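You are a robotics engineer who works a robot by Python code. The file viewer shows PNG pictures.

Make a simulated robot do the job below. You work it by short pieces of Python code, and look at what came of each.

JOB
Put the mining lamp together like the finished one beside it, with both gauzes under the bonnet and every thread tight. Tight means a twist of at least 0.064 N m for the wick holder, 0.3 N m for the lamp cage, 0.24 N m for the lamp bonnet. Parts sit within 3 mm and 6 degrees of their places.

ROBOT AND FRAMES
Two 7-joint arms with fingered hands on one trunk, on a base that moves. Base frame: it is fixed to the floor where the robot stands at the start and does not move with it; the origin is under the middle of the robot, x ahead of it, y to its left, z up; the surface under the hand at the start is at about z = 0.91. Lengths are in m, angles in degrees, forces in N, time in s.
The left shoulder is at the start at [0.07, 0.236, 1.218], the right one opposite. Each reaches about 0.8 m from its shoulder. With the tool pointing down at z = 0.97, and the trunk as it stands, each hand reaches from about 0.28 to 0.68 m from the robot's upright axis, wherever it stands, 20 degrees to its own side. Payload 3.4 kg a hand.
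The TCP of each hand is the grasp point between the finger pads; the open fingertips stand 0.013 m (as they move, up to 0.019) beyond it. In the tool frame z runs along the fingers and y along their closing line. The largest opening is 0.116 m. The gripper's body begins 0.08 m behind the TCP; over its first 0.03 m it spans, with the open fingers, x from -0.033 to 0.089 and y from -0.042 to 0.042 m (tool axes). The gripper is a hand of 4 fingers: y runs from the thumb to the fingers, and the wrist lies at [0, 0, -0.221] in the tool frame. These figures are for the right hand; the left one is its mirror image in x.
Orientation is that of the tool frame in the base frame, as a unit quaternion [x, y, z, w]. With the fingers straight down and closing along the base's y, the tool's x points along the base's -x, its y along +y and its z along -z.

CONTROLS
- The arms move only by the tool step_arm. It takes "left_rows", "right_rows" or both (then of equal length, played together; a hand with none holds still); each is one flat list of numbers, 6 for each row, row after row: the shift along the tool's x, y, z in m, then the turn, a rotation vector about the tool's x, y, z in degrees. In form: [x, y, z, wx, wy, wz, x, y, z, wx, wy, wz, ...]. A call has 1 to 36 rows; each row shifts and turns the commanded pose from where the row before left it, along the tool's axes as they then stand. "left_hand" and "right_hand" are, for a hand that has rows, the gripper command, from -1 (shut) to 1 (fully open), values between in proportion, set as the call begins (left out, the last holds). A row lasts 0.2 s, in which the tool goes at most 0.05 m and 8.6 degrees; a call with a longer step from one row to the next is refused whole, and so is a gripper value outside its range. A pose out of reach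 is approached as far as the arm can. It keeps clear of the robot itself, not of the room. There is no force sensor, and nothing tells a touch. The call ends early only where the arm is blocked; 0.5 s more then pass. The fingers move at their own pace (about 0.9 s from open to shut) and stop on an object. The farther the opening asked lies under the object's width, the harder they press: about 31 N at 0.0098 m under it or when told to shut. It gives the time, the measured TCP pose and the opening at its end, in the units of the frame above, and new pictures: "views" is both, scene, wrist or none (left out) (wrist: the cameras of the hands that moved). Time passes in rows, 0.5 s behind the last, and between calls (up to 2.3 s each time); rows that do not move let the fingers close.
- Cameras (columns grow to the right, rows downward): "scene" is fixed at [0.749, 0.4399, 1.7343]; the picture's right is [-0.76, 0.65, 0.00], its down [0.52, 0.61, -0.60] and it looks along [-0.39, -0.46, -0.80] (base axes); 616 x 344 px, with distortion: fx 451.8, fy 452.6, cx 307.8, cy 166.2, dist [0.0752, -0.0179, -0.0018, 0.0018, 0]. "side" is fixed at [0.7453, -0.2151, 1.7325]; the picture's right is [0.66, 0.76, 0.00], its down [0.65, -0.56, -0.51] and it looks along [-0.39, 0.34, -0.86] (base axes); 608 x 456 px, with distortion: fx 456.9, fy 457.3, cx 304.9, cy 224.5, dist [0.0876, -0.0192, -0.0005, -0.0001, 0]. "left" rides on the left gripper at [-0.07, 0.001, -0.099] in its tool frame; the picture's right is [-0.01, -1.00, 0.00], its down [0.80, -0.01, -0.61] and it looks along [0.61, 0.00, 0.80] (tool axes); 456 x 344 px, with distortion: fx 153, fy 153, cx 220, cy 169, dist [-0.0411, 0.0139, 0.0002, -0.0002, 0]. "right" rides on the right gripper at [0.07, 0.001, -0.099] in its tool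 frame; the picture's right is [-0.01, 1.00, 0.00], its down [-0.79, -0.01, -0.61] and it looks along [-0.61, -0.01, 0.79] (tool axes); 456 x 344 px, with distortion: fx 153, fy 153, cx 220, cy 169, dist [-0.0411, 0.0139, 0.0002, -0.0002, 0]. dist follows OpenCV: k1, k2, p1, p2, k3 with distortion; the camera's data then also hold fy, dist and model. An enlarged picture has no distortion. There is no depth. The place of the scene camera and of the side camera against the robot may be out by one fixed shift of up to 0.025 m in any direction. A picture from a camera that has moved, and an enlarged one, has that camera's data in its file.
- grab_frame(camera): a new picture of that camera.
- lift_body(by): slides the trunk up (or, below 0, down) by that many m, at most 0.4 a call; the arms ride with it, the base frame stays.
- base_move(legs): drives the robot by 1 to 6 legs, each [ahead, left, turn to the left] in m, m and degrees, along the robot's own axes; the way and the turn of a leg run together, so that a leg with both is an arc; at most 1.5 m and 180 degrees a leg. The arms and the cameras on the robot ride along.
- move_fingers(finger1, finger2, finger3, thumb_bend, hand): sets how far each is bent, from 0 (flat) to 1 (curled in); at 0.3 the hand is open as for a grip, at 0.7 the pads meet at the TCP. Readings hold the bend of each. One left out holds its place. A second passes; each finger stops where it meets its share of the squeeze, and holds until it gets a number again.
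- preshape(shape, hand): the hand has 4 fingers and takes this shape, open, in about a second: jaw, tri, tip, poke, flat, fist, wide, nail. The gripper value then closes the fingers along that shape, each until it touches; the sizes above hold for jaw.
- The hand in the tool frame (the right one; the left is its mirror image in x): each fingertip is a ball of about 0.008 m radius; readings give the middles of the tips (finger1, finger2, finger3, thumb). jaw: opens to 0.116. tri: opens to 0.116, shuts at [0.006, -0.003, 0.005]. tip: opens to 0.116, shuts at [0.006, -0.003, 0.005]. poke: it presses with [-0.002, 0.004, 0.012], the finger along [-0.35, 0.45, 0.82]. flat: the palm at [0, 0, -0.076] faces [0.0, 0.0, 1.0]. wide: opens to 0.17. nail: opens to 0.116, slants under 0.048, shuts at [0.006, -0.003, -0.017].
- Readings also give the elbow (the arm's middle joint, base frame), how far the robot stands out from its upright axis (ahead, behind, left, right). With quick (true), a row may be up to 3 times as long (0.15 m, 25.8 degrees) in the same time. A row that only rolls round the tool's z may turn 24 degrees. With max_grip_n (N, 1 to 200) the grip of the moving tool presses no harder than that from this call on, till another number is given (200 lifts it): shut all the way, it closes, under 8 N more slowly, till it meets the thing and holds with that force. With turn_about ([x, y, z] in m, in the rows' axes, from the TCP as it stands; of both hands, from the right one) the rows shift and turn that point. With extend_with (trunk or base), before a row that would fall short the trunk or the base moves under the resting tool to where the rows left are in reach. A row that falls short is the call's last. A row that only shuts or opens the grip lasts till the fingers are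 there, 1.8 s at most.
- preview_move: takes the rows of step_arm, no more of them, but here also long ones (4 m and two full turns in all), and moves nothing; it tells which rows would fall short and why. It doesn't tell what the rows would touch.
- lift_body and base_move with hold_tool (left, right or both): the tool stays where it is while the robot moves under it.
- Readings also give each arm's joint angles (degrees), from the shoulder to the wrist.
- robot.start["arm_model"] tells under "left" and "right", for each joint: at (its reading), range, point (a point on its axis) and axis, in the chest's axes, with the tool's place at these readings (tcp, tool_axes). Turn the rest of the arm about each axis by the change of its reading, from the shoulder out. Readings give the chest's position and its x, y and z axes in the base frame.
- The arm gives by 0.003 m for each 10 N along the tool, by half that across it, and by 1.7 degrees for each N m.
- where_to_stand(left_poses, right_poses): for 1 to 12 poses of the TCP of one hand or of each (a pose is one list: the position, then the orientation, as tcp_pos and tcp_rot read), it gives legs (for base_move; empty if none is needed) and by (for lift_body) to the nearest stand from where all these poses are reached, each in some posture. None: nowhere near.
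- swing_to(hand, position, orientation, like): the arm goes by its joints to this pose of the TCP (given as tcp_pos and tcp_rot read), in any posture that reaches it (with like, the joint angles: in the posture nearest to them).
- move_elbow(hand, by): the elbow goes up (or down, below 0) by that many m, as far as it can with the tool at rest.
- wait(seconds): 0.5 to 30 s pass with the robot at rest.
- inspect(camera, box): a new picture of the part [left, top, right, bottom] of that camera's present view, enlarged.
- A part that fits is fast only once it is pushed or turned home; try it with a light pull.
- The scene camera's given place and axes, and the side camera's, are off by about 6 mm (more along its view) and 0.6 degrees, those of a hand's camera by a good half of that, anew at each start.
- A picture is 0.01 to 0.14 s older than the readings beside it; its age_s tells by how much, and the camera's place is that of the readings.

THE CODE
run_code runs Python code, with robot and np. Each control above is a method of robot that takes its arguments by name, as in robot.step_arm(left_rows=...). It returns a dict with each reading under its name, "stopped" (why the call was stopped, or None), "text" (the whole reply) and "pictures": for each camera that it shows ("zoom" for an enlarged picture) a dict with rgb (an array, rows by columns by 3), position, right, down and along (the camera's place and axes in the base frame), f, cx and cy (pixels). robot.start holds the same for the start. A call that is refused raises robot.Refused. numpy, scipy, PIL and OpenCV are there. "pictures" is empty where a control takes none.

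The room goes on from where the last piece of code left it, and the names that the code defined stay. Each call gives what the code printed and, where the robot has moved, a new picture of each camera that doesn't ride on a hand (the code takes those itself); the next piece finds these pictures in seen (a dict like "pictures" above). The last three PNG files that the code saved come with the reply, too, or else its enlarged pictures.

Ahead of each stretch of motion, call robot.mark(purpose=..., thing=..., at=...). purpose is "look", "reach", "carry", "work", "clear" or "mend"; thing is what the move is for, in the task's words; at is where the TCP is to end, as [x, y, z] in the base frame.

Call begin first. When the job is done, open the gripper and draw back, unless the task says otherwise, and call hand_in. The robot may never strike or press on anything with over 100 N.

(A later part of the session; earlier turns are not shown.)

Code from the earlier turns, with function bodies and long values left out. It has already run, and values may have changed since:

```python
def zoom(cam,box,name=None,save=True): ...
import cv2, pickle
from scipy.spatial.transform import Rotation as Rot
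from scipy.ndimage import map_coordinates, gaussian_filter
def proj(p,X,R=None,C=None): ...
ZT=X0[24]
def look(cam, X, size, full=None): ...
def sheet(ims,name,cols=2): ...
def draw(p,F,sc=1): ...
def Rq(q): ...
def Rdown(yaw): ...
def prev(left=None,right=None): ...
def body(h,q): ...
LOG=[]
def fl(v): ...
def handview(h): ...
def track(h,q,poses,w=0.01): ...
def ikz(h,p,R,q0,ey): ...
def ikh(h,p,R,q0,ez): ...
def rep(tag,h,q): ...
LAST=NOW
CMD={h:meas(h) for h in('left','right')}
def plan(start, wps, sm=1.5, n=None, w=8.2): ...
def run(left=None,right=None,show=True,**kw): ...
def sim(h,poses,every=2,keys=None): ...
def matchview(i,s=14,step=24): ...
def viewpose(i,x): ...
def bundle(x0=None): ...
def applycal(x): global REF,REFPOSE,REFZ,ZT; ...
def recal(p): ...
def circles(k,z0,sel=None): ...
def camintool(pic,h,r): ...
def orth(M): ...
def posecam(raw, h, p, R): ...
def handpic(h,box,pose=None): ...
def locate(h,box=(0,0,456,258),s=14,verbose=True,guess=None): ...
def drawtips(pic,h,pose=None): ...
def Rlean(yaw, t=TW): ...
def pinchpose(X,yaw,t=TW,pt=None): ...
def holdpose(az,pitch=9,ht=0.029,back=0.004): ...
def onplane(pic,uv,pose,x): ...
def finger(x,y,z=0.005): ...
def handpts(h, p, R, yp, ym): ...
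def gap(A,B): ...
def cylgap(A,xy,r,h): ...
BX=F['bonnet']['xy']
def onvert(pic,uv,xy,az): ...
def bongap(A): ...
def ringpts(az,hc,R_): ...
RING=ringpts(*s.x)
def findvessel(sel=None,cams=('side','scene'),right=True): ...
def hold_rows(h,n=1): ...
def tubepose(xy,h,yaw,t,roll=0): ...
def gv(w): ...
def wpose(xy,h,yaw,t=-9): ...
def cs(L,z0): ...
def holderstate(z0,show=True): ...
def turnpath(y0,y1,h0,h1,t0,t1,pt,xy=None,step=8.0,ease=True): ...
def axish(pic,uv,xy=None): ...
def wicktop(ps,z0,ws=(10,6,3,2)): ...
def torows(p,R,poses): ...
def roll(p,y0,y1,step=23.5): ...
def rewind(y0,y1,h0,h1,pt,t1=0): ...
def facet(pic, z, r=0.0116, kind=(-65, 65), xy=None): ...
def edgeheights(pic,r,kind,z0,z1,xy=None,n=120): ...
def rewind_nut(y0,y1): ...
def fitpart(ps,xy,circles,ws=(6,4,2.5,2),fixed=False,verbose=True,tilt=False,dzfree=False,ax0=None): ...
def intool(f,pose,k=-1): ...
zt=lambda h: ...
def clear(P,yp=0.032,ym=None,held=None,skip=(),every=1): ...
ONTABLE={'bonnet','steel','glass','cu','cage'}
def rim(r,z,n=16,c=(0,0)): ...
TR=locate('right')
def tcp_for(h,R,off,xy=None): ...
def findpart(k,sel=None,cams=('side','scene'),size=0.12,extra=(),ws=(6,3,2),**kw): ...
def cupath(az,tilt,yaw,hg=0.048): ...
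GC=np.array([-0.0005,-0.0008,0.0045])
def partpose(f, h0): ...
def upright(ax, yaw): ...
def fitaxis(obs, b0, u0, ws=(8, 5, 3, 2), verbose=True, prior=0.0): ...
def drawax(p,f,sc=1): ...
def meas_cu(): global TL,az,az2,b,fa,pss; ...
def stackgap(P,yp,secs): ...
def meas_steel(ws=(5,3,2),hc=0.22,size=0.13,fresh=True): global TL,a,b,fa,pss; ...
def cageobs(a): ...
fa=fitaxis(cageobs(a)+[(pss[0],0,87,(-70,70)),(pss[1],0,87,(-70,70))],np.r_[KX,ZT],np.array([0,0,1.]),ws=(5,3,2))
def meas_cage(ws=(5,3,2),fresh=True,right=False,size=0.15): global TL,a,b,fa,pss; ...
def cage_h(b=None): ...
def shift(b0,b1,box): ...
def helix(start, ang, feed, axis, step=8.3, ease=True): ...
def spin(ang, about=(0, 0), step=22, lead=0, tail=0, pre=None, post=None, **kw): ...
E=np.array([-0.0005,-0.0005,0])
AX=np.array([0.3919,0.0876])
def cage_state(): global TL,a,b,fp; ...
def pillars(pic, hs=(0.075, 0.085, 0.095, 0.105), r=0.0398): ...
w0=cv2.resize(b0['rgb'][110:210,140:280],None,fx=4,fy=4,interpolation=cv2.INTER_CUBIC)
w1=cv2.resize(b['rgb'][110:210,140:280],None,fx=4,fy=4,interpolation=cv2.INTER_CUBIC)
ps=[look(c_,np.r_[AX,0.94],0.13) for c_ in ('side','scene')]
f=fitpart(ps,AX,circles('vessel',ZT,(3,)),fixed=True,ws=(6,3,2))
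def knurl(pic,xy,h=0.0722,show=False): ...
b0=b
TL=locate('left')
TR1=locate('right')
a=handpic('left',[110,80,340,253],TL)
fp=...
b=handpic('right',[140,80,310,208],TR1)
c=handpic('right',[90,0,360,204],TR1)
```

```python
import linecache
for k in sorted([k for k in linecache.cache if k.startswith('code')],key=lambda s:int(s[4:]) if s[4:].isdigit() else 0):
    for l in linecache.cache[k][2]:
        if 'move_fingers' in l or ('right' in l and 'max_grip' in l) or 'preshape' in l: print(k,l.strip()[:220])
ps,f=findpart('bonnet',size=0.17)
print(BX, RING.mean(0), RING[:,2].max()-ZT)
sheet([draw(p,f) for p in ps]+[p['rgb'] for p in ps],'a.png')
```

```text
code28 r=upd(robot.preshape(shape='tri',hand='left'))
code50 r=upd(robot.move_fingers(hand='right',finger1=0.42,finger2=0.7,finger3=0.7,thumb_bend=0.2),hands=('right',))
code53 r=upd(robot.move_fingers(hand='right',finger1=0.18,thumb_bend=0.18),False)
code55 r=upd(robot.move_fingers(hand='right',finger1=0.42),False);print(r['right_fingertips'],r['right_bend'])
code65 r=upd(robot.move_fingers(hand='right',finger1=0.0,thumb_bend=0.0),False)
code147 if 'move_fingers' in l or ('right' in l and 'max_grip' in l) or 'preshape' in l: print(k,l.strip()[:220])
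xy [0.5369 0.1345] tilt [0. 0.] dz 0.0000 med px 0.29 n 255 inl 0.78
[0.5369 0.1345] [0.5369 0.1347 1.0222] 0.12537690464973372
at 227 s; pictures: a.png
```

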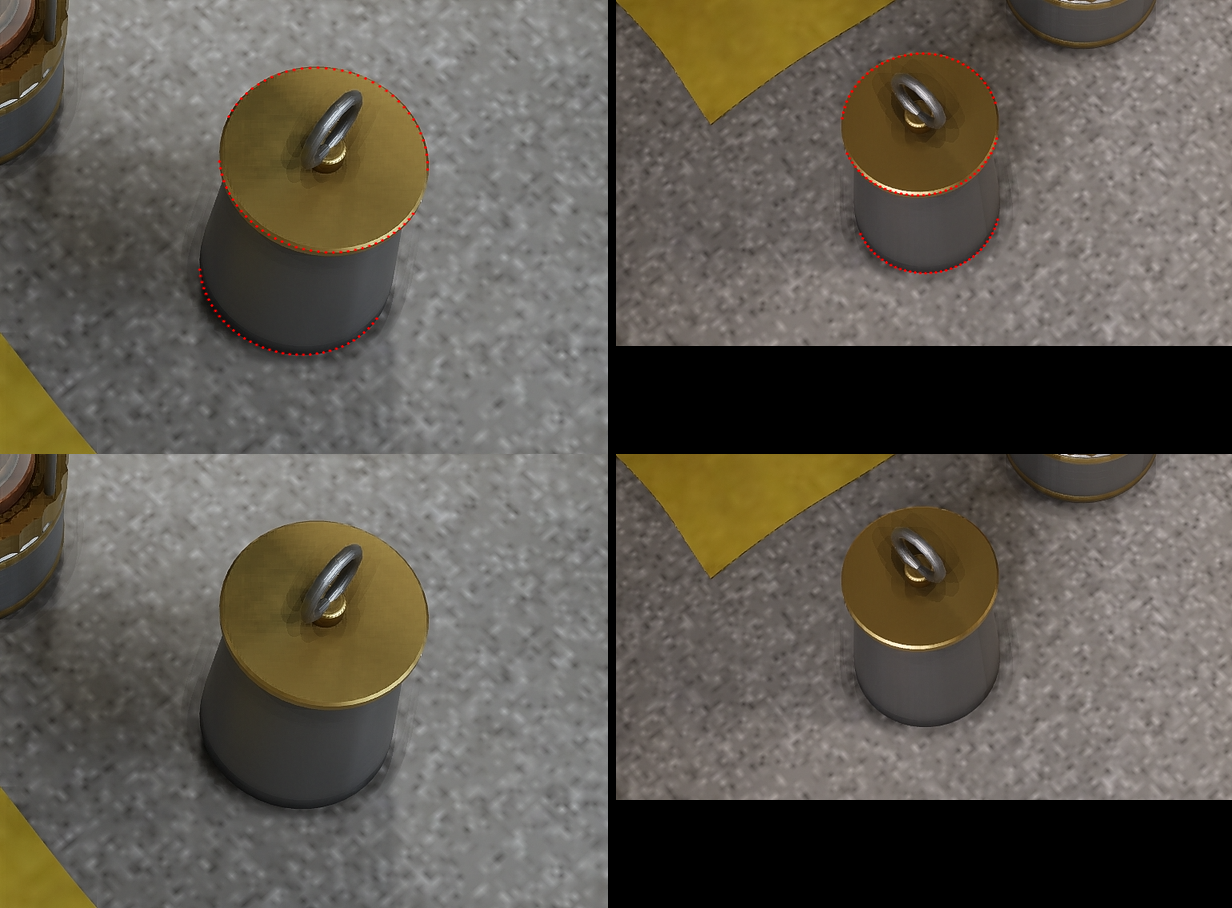

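```python
AX=np.array([0.3902,0.0874]);VX=AX.copy()
# the commanded pose stays; the true one comes back to it as the fingers open
p0,R0=CMD['left']
Rg=Rdown(55);pg=np.r_[BX,ZT+0.070]-Rg@GC
pre=pg+[0,0,0.050]
wp=[(p0+[0,0,0.012],R0,0.012),(np.r_[p0[:2],ZT+0.238],Rdown(-12),0.032),((0.46,0.11,ZT+0.245),Rdown(18),0.03),((0.53,0.132,ZT+0.19),Rdown(45),0.03),(pre,Rg,0.025)]
P=plan(CMD['left'],wp,sm=2)
P2=plan(P[-1],[(pg,Rg,0.014)],sm=1.5)
print(stackgap(P+P2,0.051,[(0.044,0.141),(0.032,0.149),(0.0235,0.16),(0.021,0.215)]))
clear(P+P2,[0.051]*len(P)+[0.047]*len(P2),skip=('ves',))
print(prev(left=P+P2)['text'][:200])
qs=sim('left',P+P2,4)
print([round(cylgap(body('left',q),AX,0.03,0.215)*1e3) for q in qs[8:]])
print(np.array(finger(0.019,0.034)[0]).round(4))
```

```text
[-2, 4, 16, 24, 24, 23, 22, 25, 38, 51, 58, 68, 70, 64, 59, 58, 57, 57, 54, 53, 53, 53, 53]
0 [0.391 0.088 1.053] {'HR': 24}
1 [0.391 0.088 1.063] {'HR': 26}
2 [0.391 0.088 1.082] {'HR': 31}
3 [0.391 0.088 1.105] {'HR': 43}
4 [0.391 0.088 1.127] {}
5 [0.397 0.09  1.144] {}
6 [0.411 0.094 1.15 ] {}
7 [0.429 0.1   1.152] {}
8 [0.447 0.106 1.153] {}
9 [0.466 0.112 1.148] {}
10 [0.486 0.118 1.134] {}
11 [0.506 0.124 1.119] {}
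12 [0.523 0.13  1.101] {}
13 [0.531 0.133 1.08 ] {'bon': 52}
14 [0.534 0.134 1.057] {'bon': 38}
15 [0.535 0.134 1.04 ] {'bon': 28}
16 [0.536 0.135 1.034] {'bon': 23}
17 [0.536 0.135 1.031] {'bon': 18}
18 [0.536 0.135 1.021] {'bon': 10}
19 [0.536 0.135 1.009] {'bon': 5}
20 [0.536 0.135 0.997] {'bon': 5}
21 [0.536 0.135 0.988] {'bon': 7}
22 [0.536 0.135 0.984] {'bon': 7}
every row is in reach
left fingertips at the last pose, as now bent (base frame): [[0.511, 0.174, 0.978], [0.489, 0.143, 0.978], [0.562, 0.091, 0.978], [0.584, 0.124, 0.979]]
0 [ 103.   41. -107.  121.  -86.   78.  -29.] elb [0.428 0.383 1.337] {'bonnet': 0.041, 'vessel': 0.063}
4 [ 111.   42. -102.  120.  -75.   85.   -8.] elb [0.419 0.391 1.37 ] {}
8 [ 114.   46. -103.  112.  -73.   88.   11.] elb [0.412 0.409 1.377] {}
12 [ 110.   47. -110.  100.  -78.   83.   28.] elb [0.417 0.414 1.355] {'bonnet': 0.037}
16 [ 103.   46. -114.   97.  -83.   75.   38.] elb [0.423 0.407 1.332] {'bonnet': 0.02}
20 [  99.   45. -116.   96.  -85.   71.   38.] elb [0.426 0.401 1.318] {'bonnet': 0.008, 'vessel': 0.055}
22 [  98.   45. -116.   95.  -86.   69.   38.] elb [0.427 0.399 1.312] {'counter': 0.058, 'bonnet': -0.005, 'vessel': 0.054}
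[37, 49, 53, 60, 66, 69, 67, 66, 66, 66, 66, 66, 66, 66, 66]
[[ 0.019   0.025  -0.076 ]
 [ 0.019   0.0305 -0.0686]
 [ 0.019   0.0361 -0.0613]
 [ 0.019   0.0416 -0.0539]
 [ 0.019   0.0471 -0.0466]
 [ 0.019   0.0526 -0.0392]
 [ 0.019   0.0495 -0.0319]
 [ 0.019   0.0464 -0.0245]
 [ 0.019   0.0433 -0.0171]
 [ 0.019   0.0402 -0.0097]
 [ 0.019   0.0371 -0.0024]
 [ 0.019   0.034   0.005 ]]
at 227 s; pictures: scene, side
```

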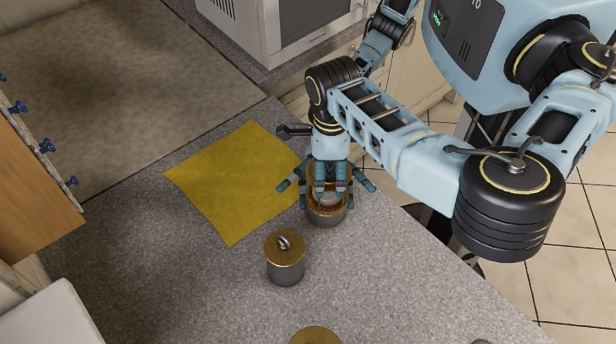

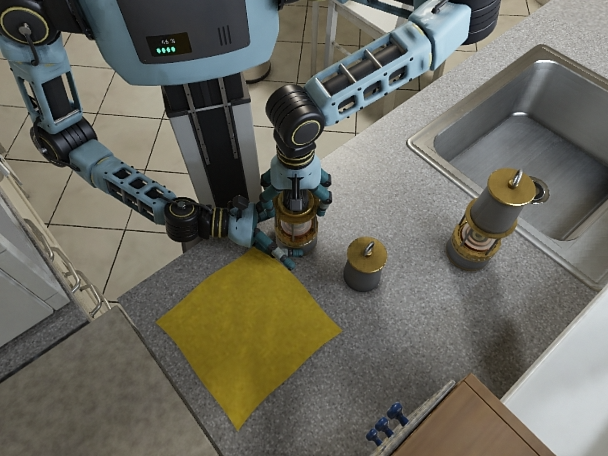

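```python
robot.mark(purpose='reach',thing='lamp bonnet',at=[float(v) for v in pg])
wp[0]=(p0+[0,0,0.014],R0,0.010)
P=plan(CMD['left'],wp,sm=2)
r=run(left=[(p0+[0,0,0.001],R0)]+P,left_hand=gv(0.088))
TL=locate('left');TR=locate('right')
a=handpic('left',[130,70,340,228],TL)
fb=fitpart([a],BX,circles('bonnet',ZT),fixed=True,ws=(8,5,3,2))
pss=[look(c,np.r_[AX,ZT+0.12],0.2) for c in ('side','scene')]
obs=[(p,95.4,63.3,(-90,90)) for p in pss]+[(p,87.9,87.5,(-120,120)) for p in pss]+[(p,82.8,87.1,(-60,60)) for p in pss]+[(p,0,87,(-60,60)) for p in pss]
fl_=fitaxis(obs,np.r_[AX,ZT+0.0525],np.array([0,0,1.]),ws=(4,3,2),prior=5)
b=handpic('right',[90,0,360,204],TR);print('pillars',pillars(b),knurl(handpic('right',[140,80,310,208],TR),AX)[0][12])
sheet([draw(a,fb),b['rgb'],drawax(pss[0],fl_),drawax(pss[1],fl_)],'a.png')
```

```text
t 231.6 stopped: None
left [0.535  0.1339 1.0341] yaw 54.8 z-axis [-0.005 -0.007 -1.   ] w 0.0883 q [102.2, 47.1, -112.6, 98.6, -83.3, 75.1, 38.5] elb [0.4245, 0.4122, 1.328]
  left meas-cmd mm [-0.9 -0.7 -0.1] deg [-0.01  0.51  0.23]
locate left n 823 [0.5346 0.1357 1.0334] true-meas mm [-0.4  1.8 -0.7] true-cmd mm [-1.3  1.1 -0.8] deg [-0.43  0.28 -0.24]
locate right n 651 [0.3904 0.0848 0.9588] true-meas mm [ 1.2 -1.  -0.2] true-cmd mm [-0.1  0.7  0. ] deg [-0.01  0.17 -0.14]
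xy [0.5358 0.1335] tilt [0. 0.] dz 0.0000 med px 0.50 n 104 inl 0.76
bottom [0.3894 0.087 ] h 52.8 axis lean deg [0.51 0.04] [(39, 0.25), (5, 0.04), (41, 0.04), (13, 1.03), (44, 0.24), (15, 0.96), (39, 0.43), (22, 0.41)]
pillars (np.float64(23.8), np.float64(48.2)) (np.float64(0.208), np.float64(-8.8))
at 232 s; pictures: scene, side, a.png
```

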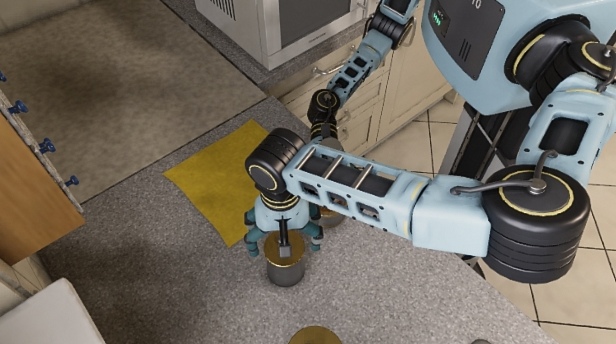

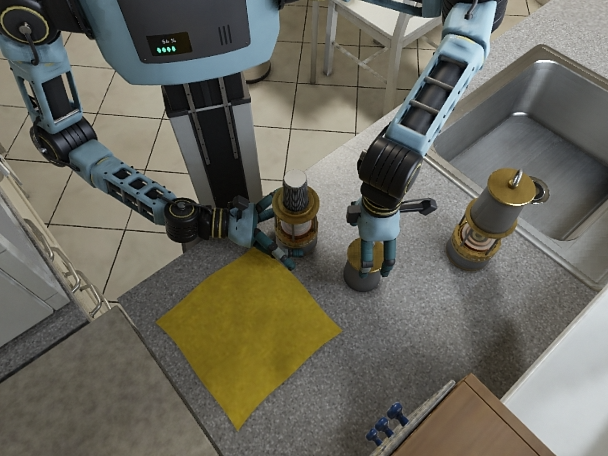

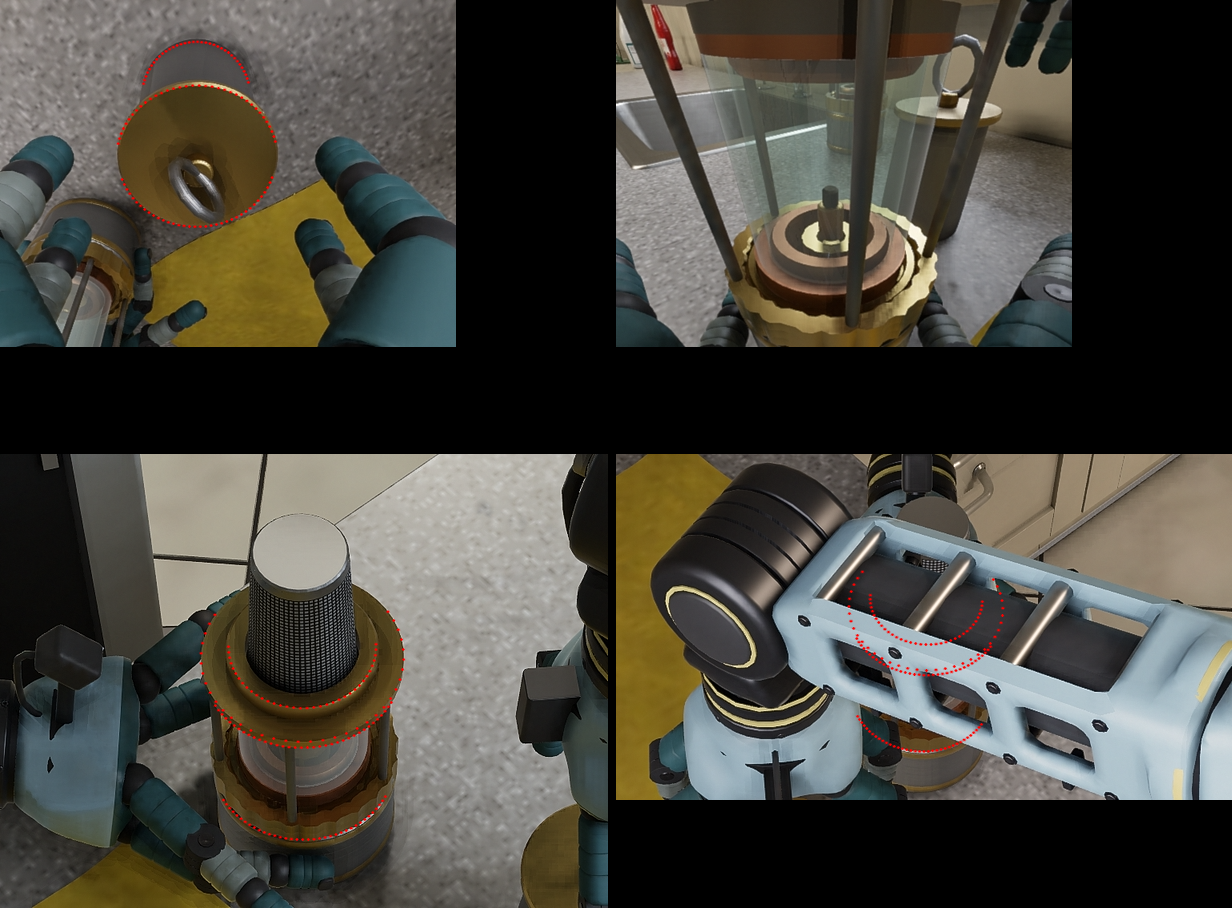

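```python
CMD['left']=TL
BG=np.array([0.5367,0.1343]);pg=np.r_[BG,ZT+0.071]-Rg@GC
P=plan(CMD['left'],[(pg+[0,0,0.038],Rg,0.010),(pg,Rg,0.014)],sm=1.5)
r=run(left=P,left_hand=gv(0.080))
TL=locate('left')
a=handpic('left',[115,85,345,258],TL)
pss=[look(c,np.r_[BX,ZT+0.045],0.15) for c in ('side','scene')]
fb=fitpart([a],BX,cs([(90.3,73.5,'far'),(0,74,(-60,60))],ZT),fixed=True,ws=(8,5,3,2))
fb2=fitpart(pss,BX,cs([(0,74,(-60,60))],ZT),fixed=True,ws=(8,5,3,2))
print('axis minus grip centre mm',(fb['xy']-(TL[0]+TL[1]@GC)[:2])*1e3,(fb2['xy']-(TL[0]+TL[1]@GC)[:2])*1e3,'tips h',[round((TL[0]+TL[1]@np.array(t))[2]*1e3-ZT*1e3,1) for t in LAST['left_fingertips']])
sheet([draw(a,fb),drawtips(a,'left',TL),draw(pss[0],fb2),draw(pss[1],fb2)],'a.png')
```

```text
t 233.3 stopped: None
left [0.5369 0.1317 0.9856] yaw 54.9 z-axis [ 0.  0. -1.] w 0.0791 q [96.7, 44.8, -114.4, 95.9, -87.1, 70.0, 39.1] elb [0.4263, 0.4022, 1.3082]
  left meas-cmd mm [ 1.1 -2.6  0.4] deg [0.   0.   0.13]
locate left n 691 [0.5358 0.1331 0.9852] true-meas mm [-1.1  1.4 -0.4] true-cmd mm [ 0.  -1.2 -0. ] deg [-0.08  0.02 -0.25]
xy [0.5368 0.1347] tilt [0. 0.] dz 0.0000 med px 0.56 n 85 inl 0.62
xy [0.5371 0.1345] tilt [0. 0.] dz 0.0000 med px 0.24 n 83 inl 0.98
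axis minus grip centre mm [0.103  1.6247] [0.3581 1.4741] tips h [np.float64(71.1), np.float64(72.1), np.float64(70.9), np.float64(70.5)]
at 233 s; pictures: scene, side, a.png
```

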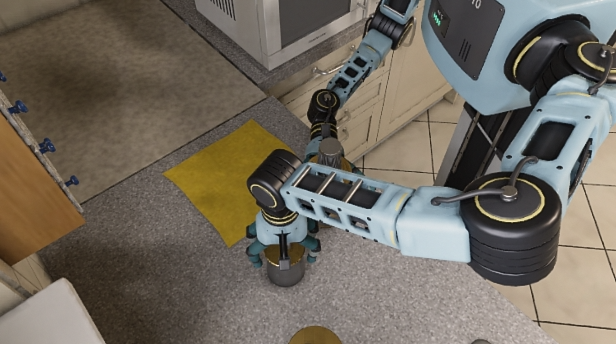

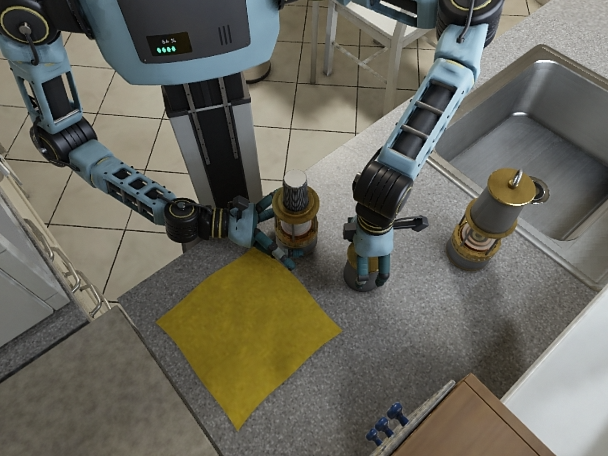

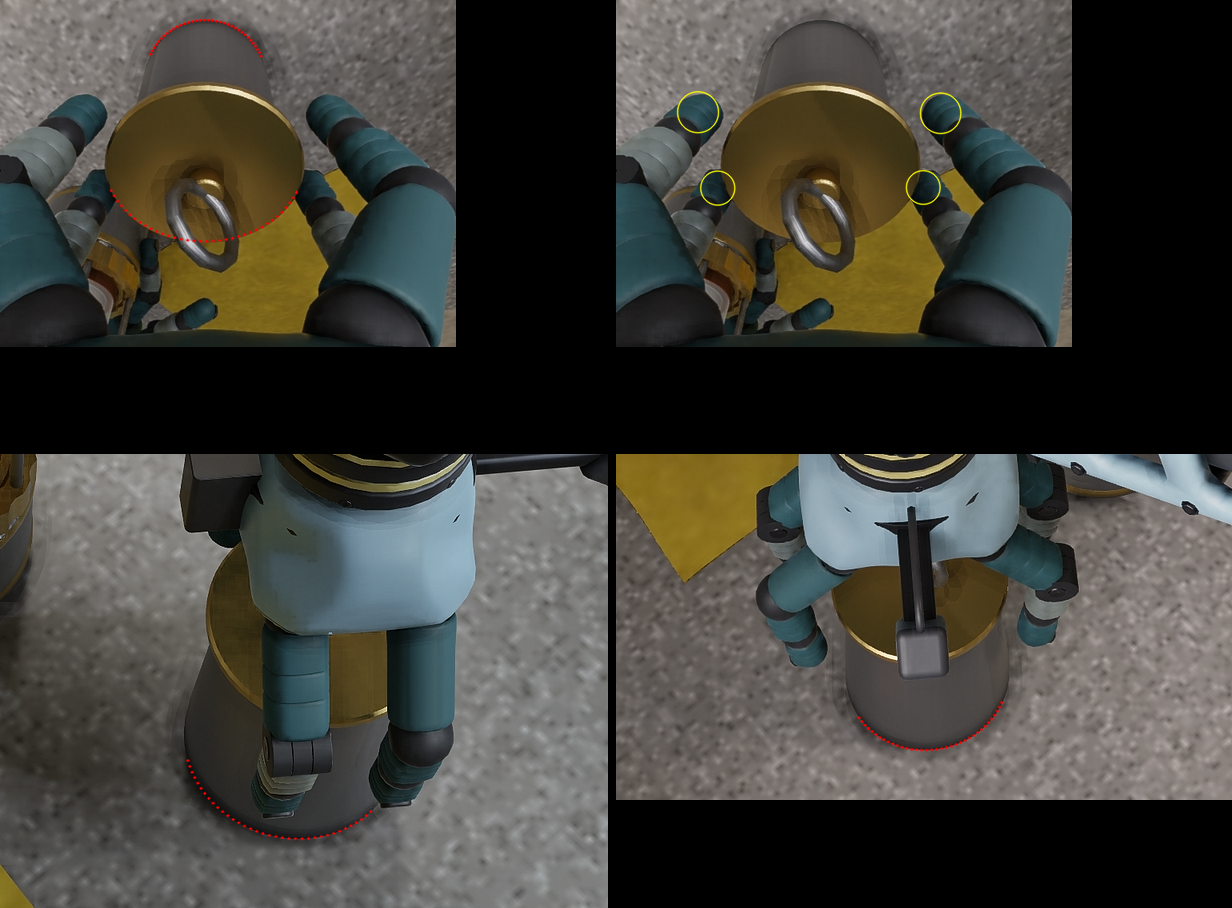

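```python
p0,R0=CMD['left'];p1=p0+[0.0002,0.0015,0]
r=run(left=[(p1,R0)]*3,left_hand=gv(0.040),max_grip_n=16)
print(LAST['left_fingertips'],LAST['left_bend'])
TL=locate('left')
def meas_bon(b0,u0,ws=(5,3,2),size=0.15):
    global a,pss,fa
    a=handpic('left',[115,85,345,258],TL)
    pss=[look(c,b0+[0,0,0.04],size) for c in ('side','scene')]
    fa=fitaxis([(a,90.3,73.5,'far'),(a,90.3,73.5,(60,120)),(a,90.3,73.5,(-120,-60)),(a,0,74,(-60,60)),(pss[0],0,74,(-70,70)),(pss[1],0,74,(-70,70))],b0,u0,ws=ws)
    print('in tool',TL[1].T@(fa['b']-TL[0]),np.degrees(TL[1].T@fa['u'])[:2])
    sheet([drawax(a,fa),drawtips(a,'left',TL),drawax(pss[0],fa),drawax(pss[1],fa)],'a.png')
meas_bon(np.r_[BX,ZT],np.array([0,0,1.]))
offb=TL[1].T@(fa['b']-TL[0]);axb=TL[1].T@fa['u']
```

```text
t 234.9 stopped: None
left [0.5359 0.1335 0.9838] yaw 54.9 z-axis [ 0.  0. -1.] w 0.0481 q [96.6, 45.2, -114.5, 96.1, -87.3, 69.9, 39.0] elb [0.4279, 0.4, 1.3098]
  left meas-cmd mm [-0.1 -2.3 -1.4] deg [0.   0.   0.13]
[[-0.0194, 0.0317, 0.0042], [0.0191, 0.0326, 0.0042], [0.0195, -0.0318, 0.0037], [-0.0192, -0.0319, 0.0045]] [0.53, 0.54, 0.54, 0.53]
locate left n 722 [0.536  0.1351 0.984 ] true-meas mm [0.1 1.6 0.2] true-cmd mm [ 0.1 -0.7 -1.2] deg [-0.11 -0.02 -0.26]
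bottom [0.537  0.1349] h 0.6 axis lean deg [-1.  -0.8] [(39, 0.24), (45, 0.61), (41, 0.32), (41, 0.25), (40, 0.47), (45, 0.28)]
in tool [-0.0005 -0.0008  0.0737] [1.3155 0.2733]
at 235 s; pictures: scene, side, a.png
```

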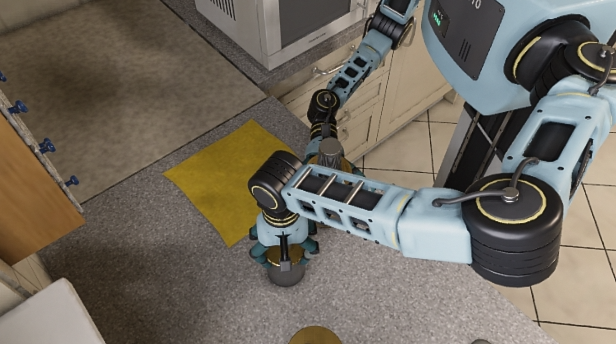

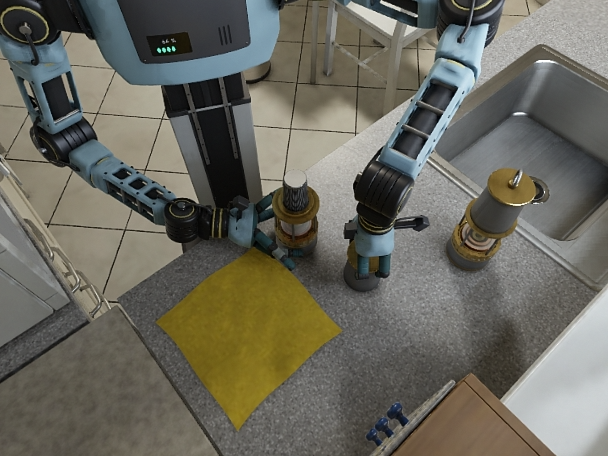

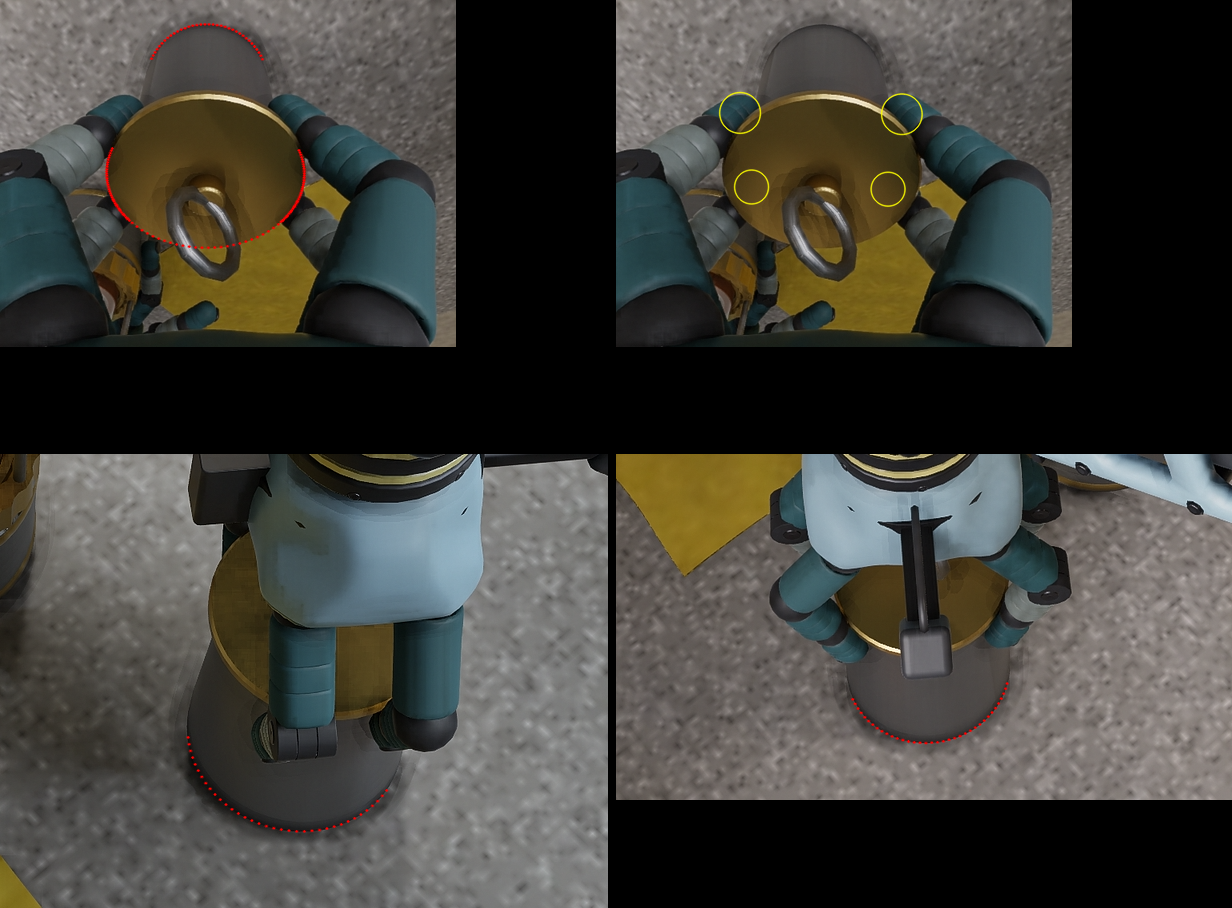

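```python
offb=np.array([-0.0005,-0.0008,0.0741]);axb=np.array([0.005,0.002,-1.]);axb/=np.linalg.norm(axb)
AX=np.array([0.3900,0.0872])
R=upright(axb,148);p0,R0=CMD['left']
wp=[(p0+[0,0,0.02],R0,0.012),((0.525,0.131,ZT+0.20),Rdown(82),0.036),((0.485,0.118,ZT+0.305),Rdown(110),0.036),(tcp_for(0.240,R,offb,AX+[0.012,0.004]),Rdown(140),0.028),(tcp_for(0.226,R,offb,AX),R,0.012)]
P=plan(CMD['left'],wp,sm=2)
ONTABLE.discard('bonnet')
held=np.r_[rim(0.037,0.0741,24),rim(0.036,0.04,24),rim(0.037,-0.016,24)]
for i,(p,Rr) in enumerate(P):
    A=handpts('left',p,Rr,0.032,0.032)
    B=(np.r_[p+held@Rr.T,A[0]],np.r_[np.zeros(len(held)),A[1]])
    print(i,p.round(3),'bottom h %.0f'%((p[2]-0.0741-ZT)*1e3),'stack',round(min(cylgap(B,AX,r,h) for r,h in[(0.044,0.141),(0.032,0.149),(0.0235,0.16),(0.021,0.215)])*1e3),'fin',round(cylgap(B,(0.640,0.333),0.045,0.29)*1e3))
print(prev(left=P)['text'][:30])
qs=sim('left',P,4)
```

```text
0 [0.536 0.136 0.988] bottom h 4 stack 56 fin 88
1 [0.536 0.136 0.997] bottom h 13 stack 56 fin 88
2 [0.535 0.135 1.016] bottom h 32 stack 52 fin 88
3 [0.532 0.134 1.044] bottom h 60 stack 53 fin 91
4 [0.529 0.133 1.075] bottom h 91 stack 59 fin 96
5 [0.524 0.131 1.106] bottom h 122 stack 56 fin 105
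6 [0.515 0.128 1.136] bottom h 152 stack 52 fin 126
7 [0.503 0.124 1.166] bottom h 182 stack 57 fin 147
8 [0.492 0.12  1.195] bottom h 211 stack 49 fin 155
9 [0.475 0.115 1.213] bottom h 229 stack 35 fin 170
10 [0.454 0.108 1.218] bottom h 234 stack 21 fin 188
11 [0.432 0.1   1.221] bottom h 237 stack 22 fin 209
12 [0.411 0.094 1.222] bottom h 238 stack 23 fin 230
13 [0.398 0.089 1.218] bottom h 234 stack 21 fin 240
14 [0.392 0.087 1.212] bottom h 228 stack 19 fin 243
15 [0.39  0.087 1.21 ] bottom h 226 stack 19 fin 244
every row is in reach
left fin
0 [  97.   45. -114.   95.  -87.   70.   38.] elb [0.427 0.402 1.311] {'counter': 0.062, 'bonnet': -0.002, 'vessel': 0.055, 'cage': 0.069}
4 [ 106.   47. -111.   99.  -80.   80.   57.] elb [0.42  0.413 1.345] {'bonnet': 0.017}
8 [ 120.   45. -105.  102.  -69.   92.   94.] elb [0.406 0.412 1.395] {}
12 [ 127.   41. -105.  111.  -60.   90.  138.] elb [0.394 0.398 1.428] {}
15 [ 129.   39. -106.  115.  -60.   87.  153.] elb [0.392 0.392 1.434] {}
at 235 s; pictures: scene, side
```

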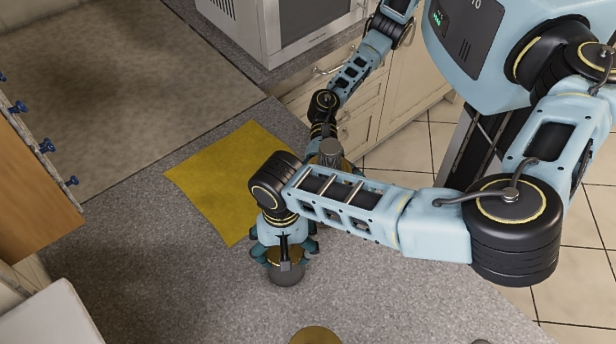

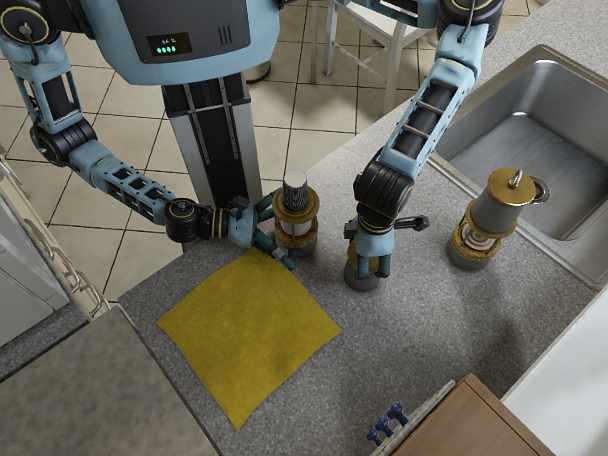

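```python
robot.mark(purpose='carry',thing='lamp bonnet',at=[float(v) for v in tcp_for(0.146,R,offb,AX)])
r=run(left=P)
TL=locate('left')
def meas_bon(ws=(5,3,2),size=0.17,lamp=True):
    global a,pss,fa,fl_
    b0=TL[0]+TL[1]@offb;u0=TL[1]@axb;print('pred',b0[:2],round((b0[2]-ZT)*1e3,1),np.degrees(u0[:2]))
    a=handpic('left',[115,85,345,258],TL)
    pss=[look(c,b0+[0,0,0.02],size) for c in ('side','scene')]
    fa=fitaxis([(a,91.0,73.5,'far'),(a,91.0,73.5,(60,120)),(a,91.0,73.5,(-120,-60)),(a,0,74,(-60,60))]+[(p,0,74,(-70,70)) for p in pss]+[(p,90.8,74,(-70,70)) for p in pss],b0,u0,ws=ws)
    print('in tool',TL[1].T@(fa['b']-TL[0]),np.degrees(TL[1].T@fa['u'])[:2])
    ims=[drawax(a,fa),drawtips(a,'left',TL),drawax(pss[0],fa),drawax(pss[1],fa)]
    if lamp:
        pl=[look(c,np.r_[AX,ZT+0.11],0.15) for c in ('side','scene')]
        obs=[(p,87.9,87.5,(-110,110)) for p in pl]+[(p,82.8,87.1,(-60,60)) for p in pl]+[(p,0,87,(-60,60)) for p in pl]
        print('lamp:',end=' ');fl_=fitaxis(obs,np.r_[AX,ZT+0.0525],np.array([0,0,1.]),ws=(4,3,2),prior=5);print('collar centre',fl_['b']+fl_['u']*0.095)
        sheet([drawax(p,fl_) for p in pl],'b.png')
    sheet(ims,'a.png')
meas_bon(ws=(8,5,3,2))
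```

```text
t 239.4 stopped: None
left [0.39   0.0821 1.2091] yaw 147.7 z-axis [ 0.001 -0.002 -1.   ] w 0.0481 q [128.8, 38.7, -106.2, 115.1, -59.4, 86.2, 153.6] elb [0.3942, 0.3903, 1.4355]
  left meas-cmd mm [ 0.2 -4.5 -0.7] deg [ 0.04 -0.15  0.27]
locate left n 670 [0.39   0.0836 1.2087] true-meas mm [ 0.   1.5 -0.4] true-cmd mm [ 0.3 -3.  -1.1] deg [ 0.18 -0.02 -0.24]
pred [0.3903 0.0845] 224.9 [-0.0186 -0.1751]
bottom [0.3905 0.0841] h 225.0 axis lean deg [-0.02 -0.08] [(41, 0.51), (44, 0.45), (44, 1.16), (43, 0.21), (40, 0.03), (43, 0.47), (37, 0.09), (23, 0.75)]
in tool [-0.0001 -0.0006  0.074 ] [0.2379 0.0373]
lamp: bottom [0.3904 0.0879] h 52.1 axis lean deg [-0.21 -0.38] [(43, 0.27), (40, 0.3), (42, 0.26), (45, 0.23), (39, 0.91), (40, 0.32)]
collar centre [0.3901 0.0873 1.0568]
at 239 s; pictures: scene, side, b.png, a.png
```

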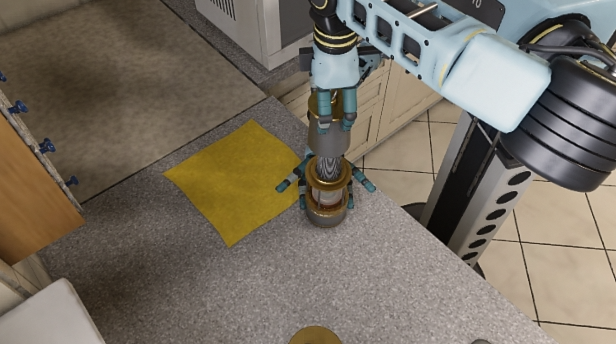

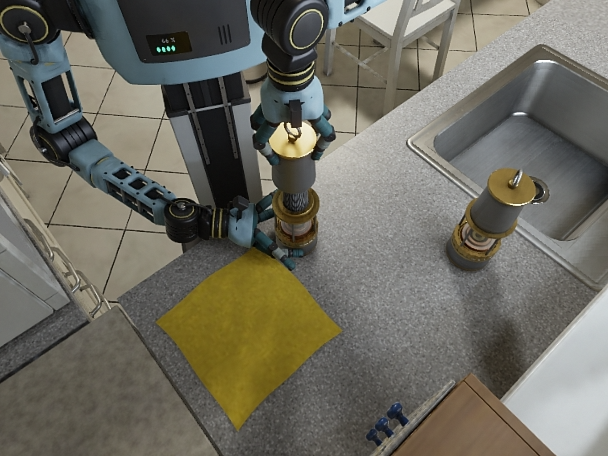

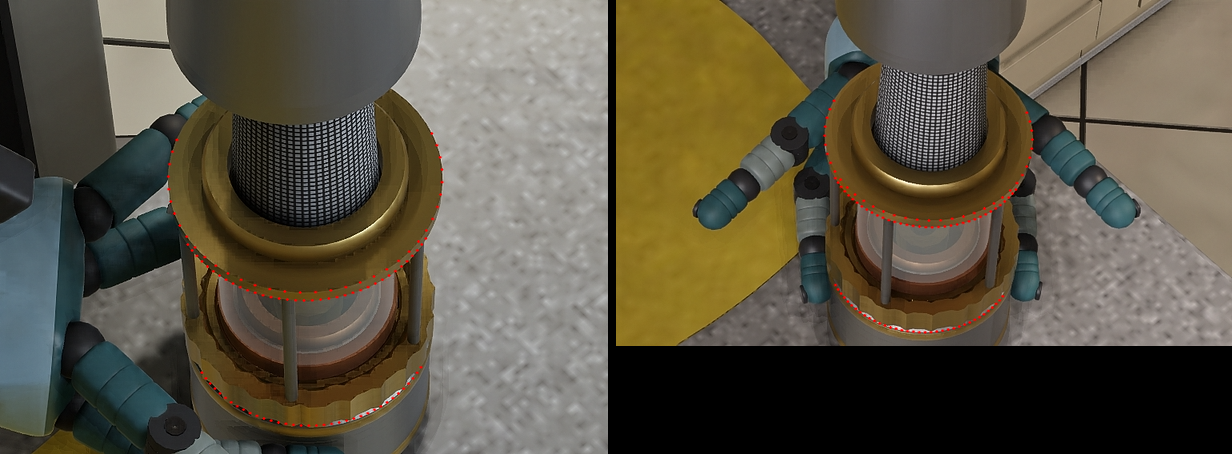

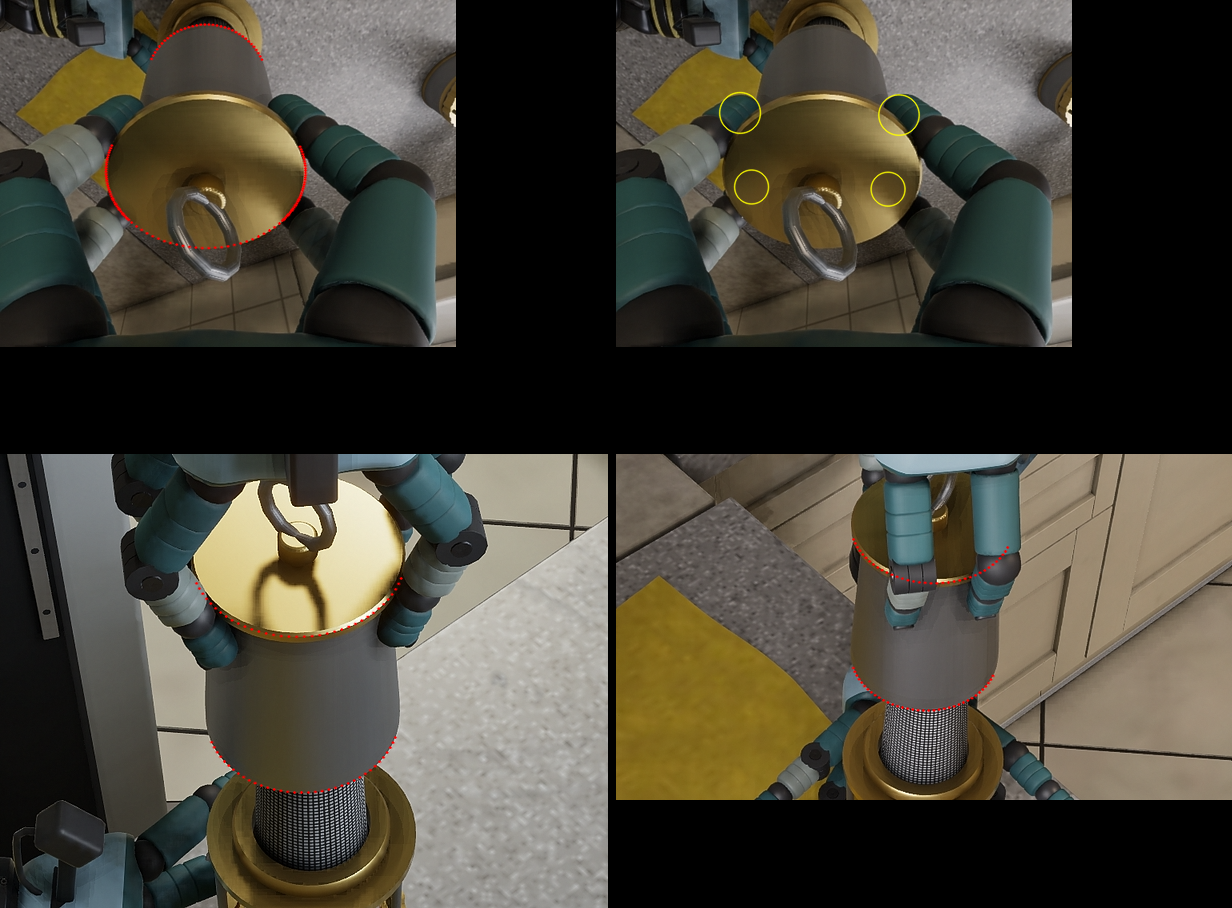

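```python
CMD['left']=TL
offb=np.array([-0.0002,-0.0006,0.0740]);axb=np.array([0.004,0.001,-1.]);axb/=np.linalg.norm(axb)
AX=np.array([0.3901,0.0873])
R=upright(axb,148)
P=plan(CMD['left'],[(tcp_for(0.212,R,offb,AX),R,0.010),(tcp_for(0.152,R,offb,AX),R,0.016)],sm=1.5)
r=run(left=P)
TL=locate('left')
meas_bon(lamp=False)
```

```text
t 241.4 stopped: None
left [0.3901 0.0875 1.1357] yaw 148.3 z-axis [-0.001 -0.002 -1.   ] w 0.0481 q [123.7, 39.5, -113.1, 121.1, -68.1, 77.1, 156.9] elb [0.4006, 0.389, 1.4143]
  left meas-cmd mm [ 0.4  0.6 -0. ] deg [-0.05 -0.2  -0.31]
locate left n 754 [0.3896 0.0882 1.1354] true-meas mm [-0.5  0.7 -0.3] true-cmd mm [-0.1  1.3 -0.3] deg [0.09 0.01 0.27]
pred [0.39   0.0888] 151.7 [ 0.006  -0.0856]
bottom [0.3901 0.0887] h 151.7 axis lean deg [0.03 0.02] [(40, 0.45), (43, 0.42), (37, 0.32), (44, 0.23), (45, 0.01), (45, 0.25), (38, 0.25), (32, 0.7)]
in tool [-0.0001 -0.0006  0.074 ] [ 0.1955 -0.0426]
at 241 s; pictures: scene, side, a.png
```

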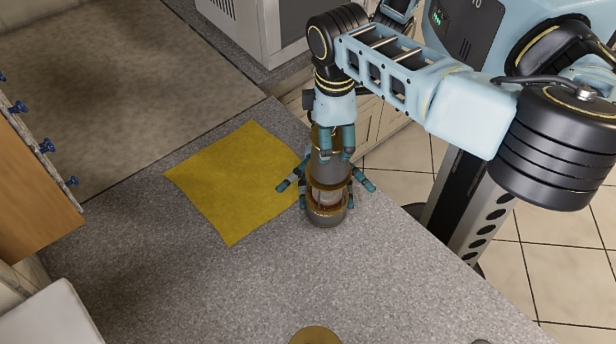

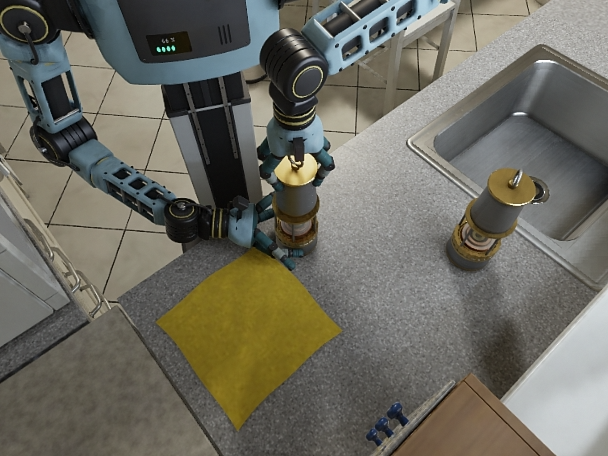

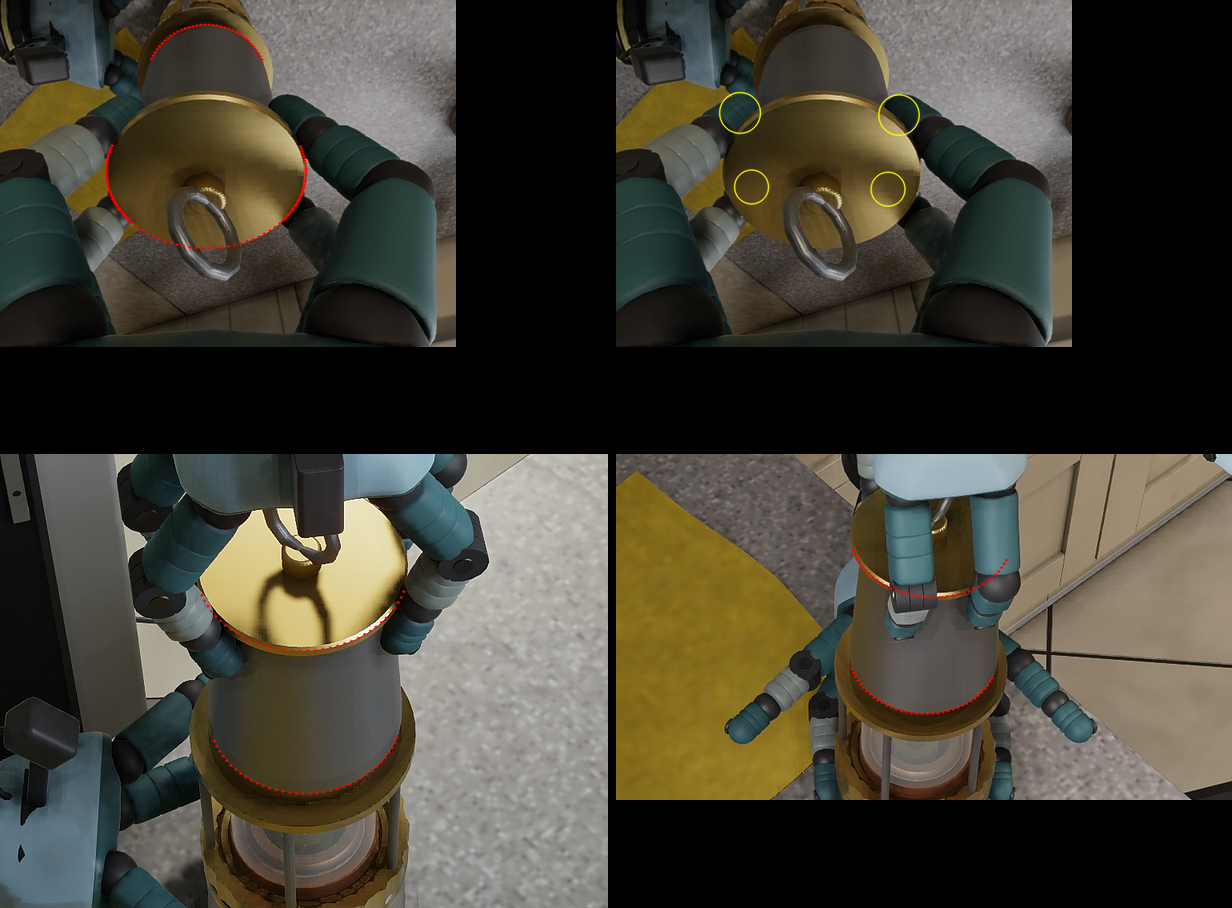

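```python
p0,R0=CMD['left']
P=plan(CMD['left'],[(p0+[0,-0.0013,-0.002],R0,0.002),(p0+[0,-0.0013,-0.0088],R0,0.0025)],sm=1)
r=run(left=P)
TL=locate('left')
meas_bon(lamp=True)
```

```text
t 243.1 stopped: None
left [0.3903 0.0861 1.1293] yaw 148.3 z-axis [ 0.001 -0.004 -1.   ] w 0.0482 q [122.8, 38.9, -113.5, 120.9, -69.1, 76.2, 157.3] elb [0.4086, 0.3838, 1.4131]
  left meas-cmd mm [0.6 0.5 2.4] deg [-0.13 -0.06 -0.31]
locate left n 779 [0.3898 0.0865 1.1283] true-meas mm [-0.5  0.4 -1. ] true-cmd mm [0.1 0.9 1.3] deg [ 0.06 -0.04  0.26]
pred [0.3902 0.0869] 144.5 [-0.0406 -0.0552]
bottom [0.3904 0.087 ] h 144.9 axis lean deg [ 0.01 -0.  ] [(41, 0.25), (43, 0.48), (32, 0.27), (42, 0.02), (45, 0.02), (45, 0.26), (39, 0.24), (31, 0.74)]
in tool [-0.0001 -0.0008  0.0736] [ 0.245  -0.0137]
lamp: bottom [0.3906 0.0876] h 52.1 axis lean deg [-0.16 -0.38] [(44, 0.26), (43, 0.38), (44, 0.25), (45, 0.22), (35, 0.84), (33, 0.45)]
collar centre [0.3903 0.087  1.0568]
at 243 s; pictures: scene, side, b.png, a.png
```

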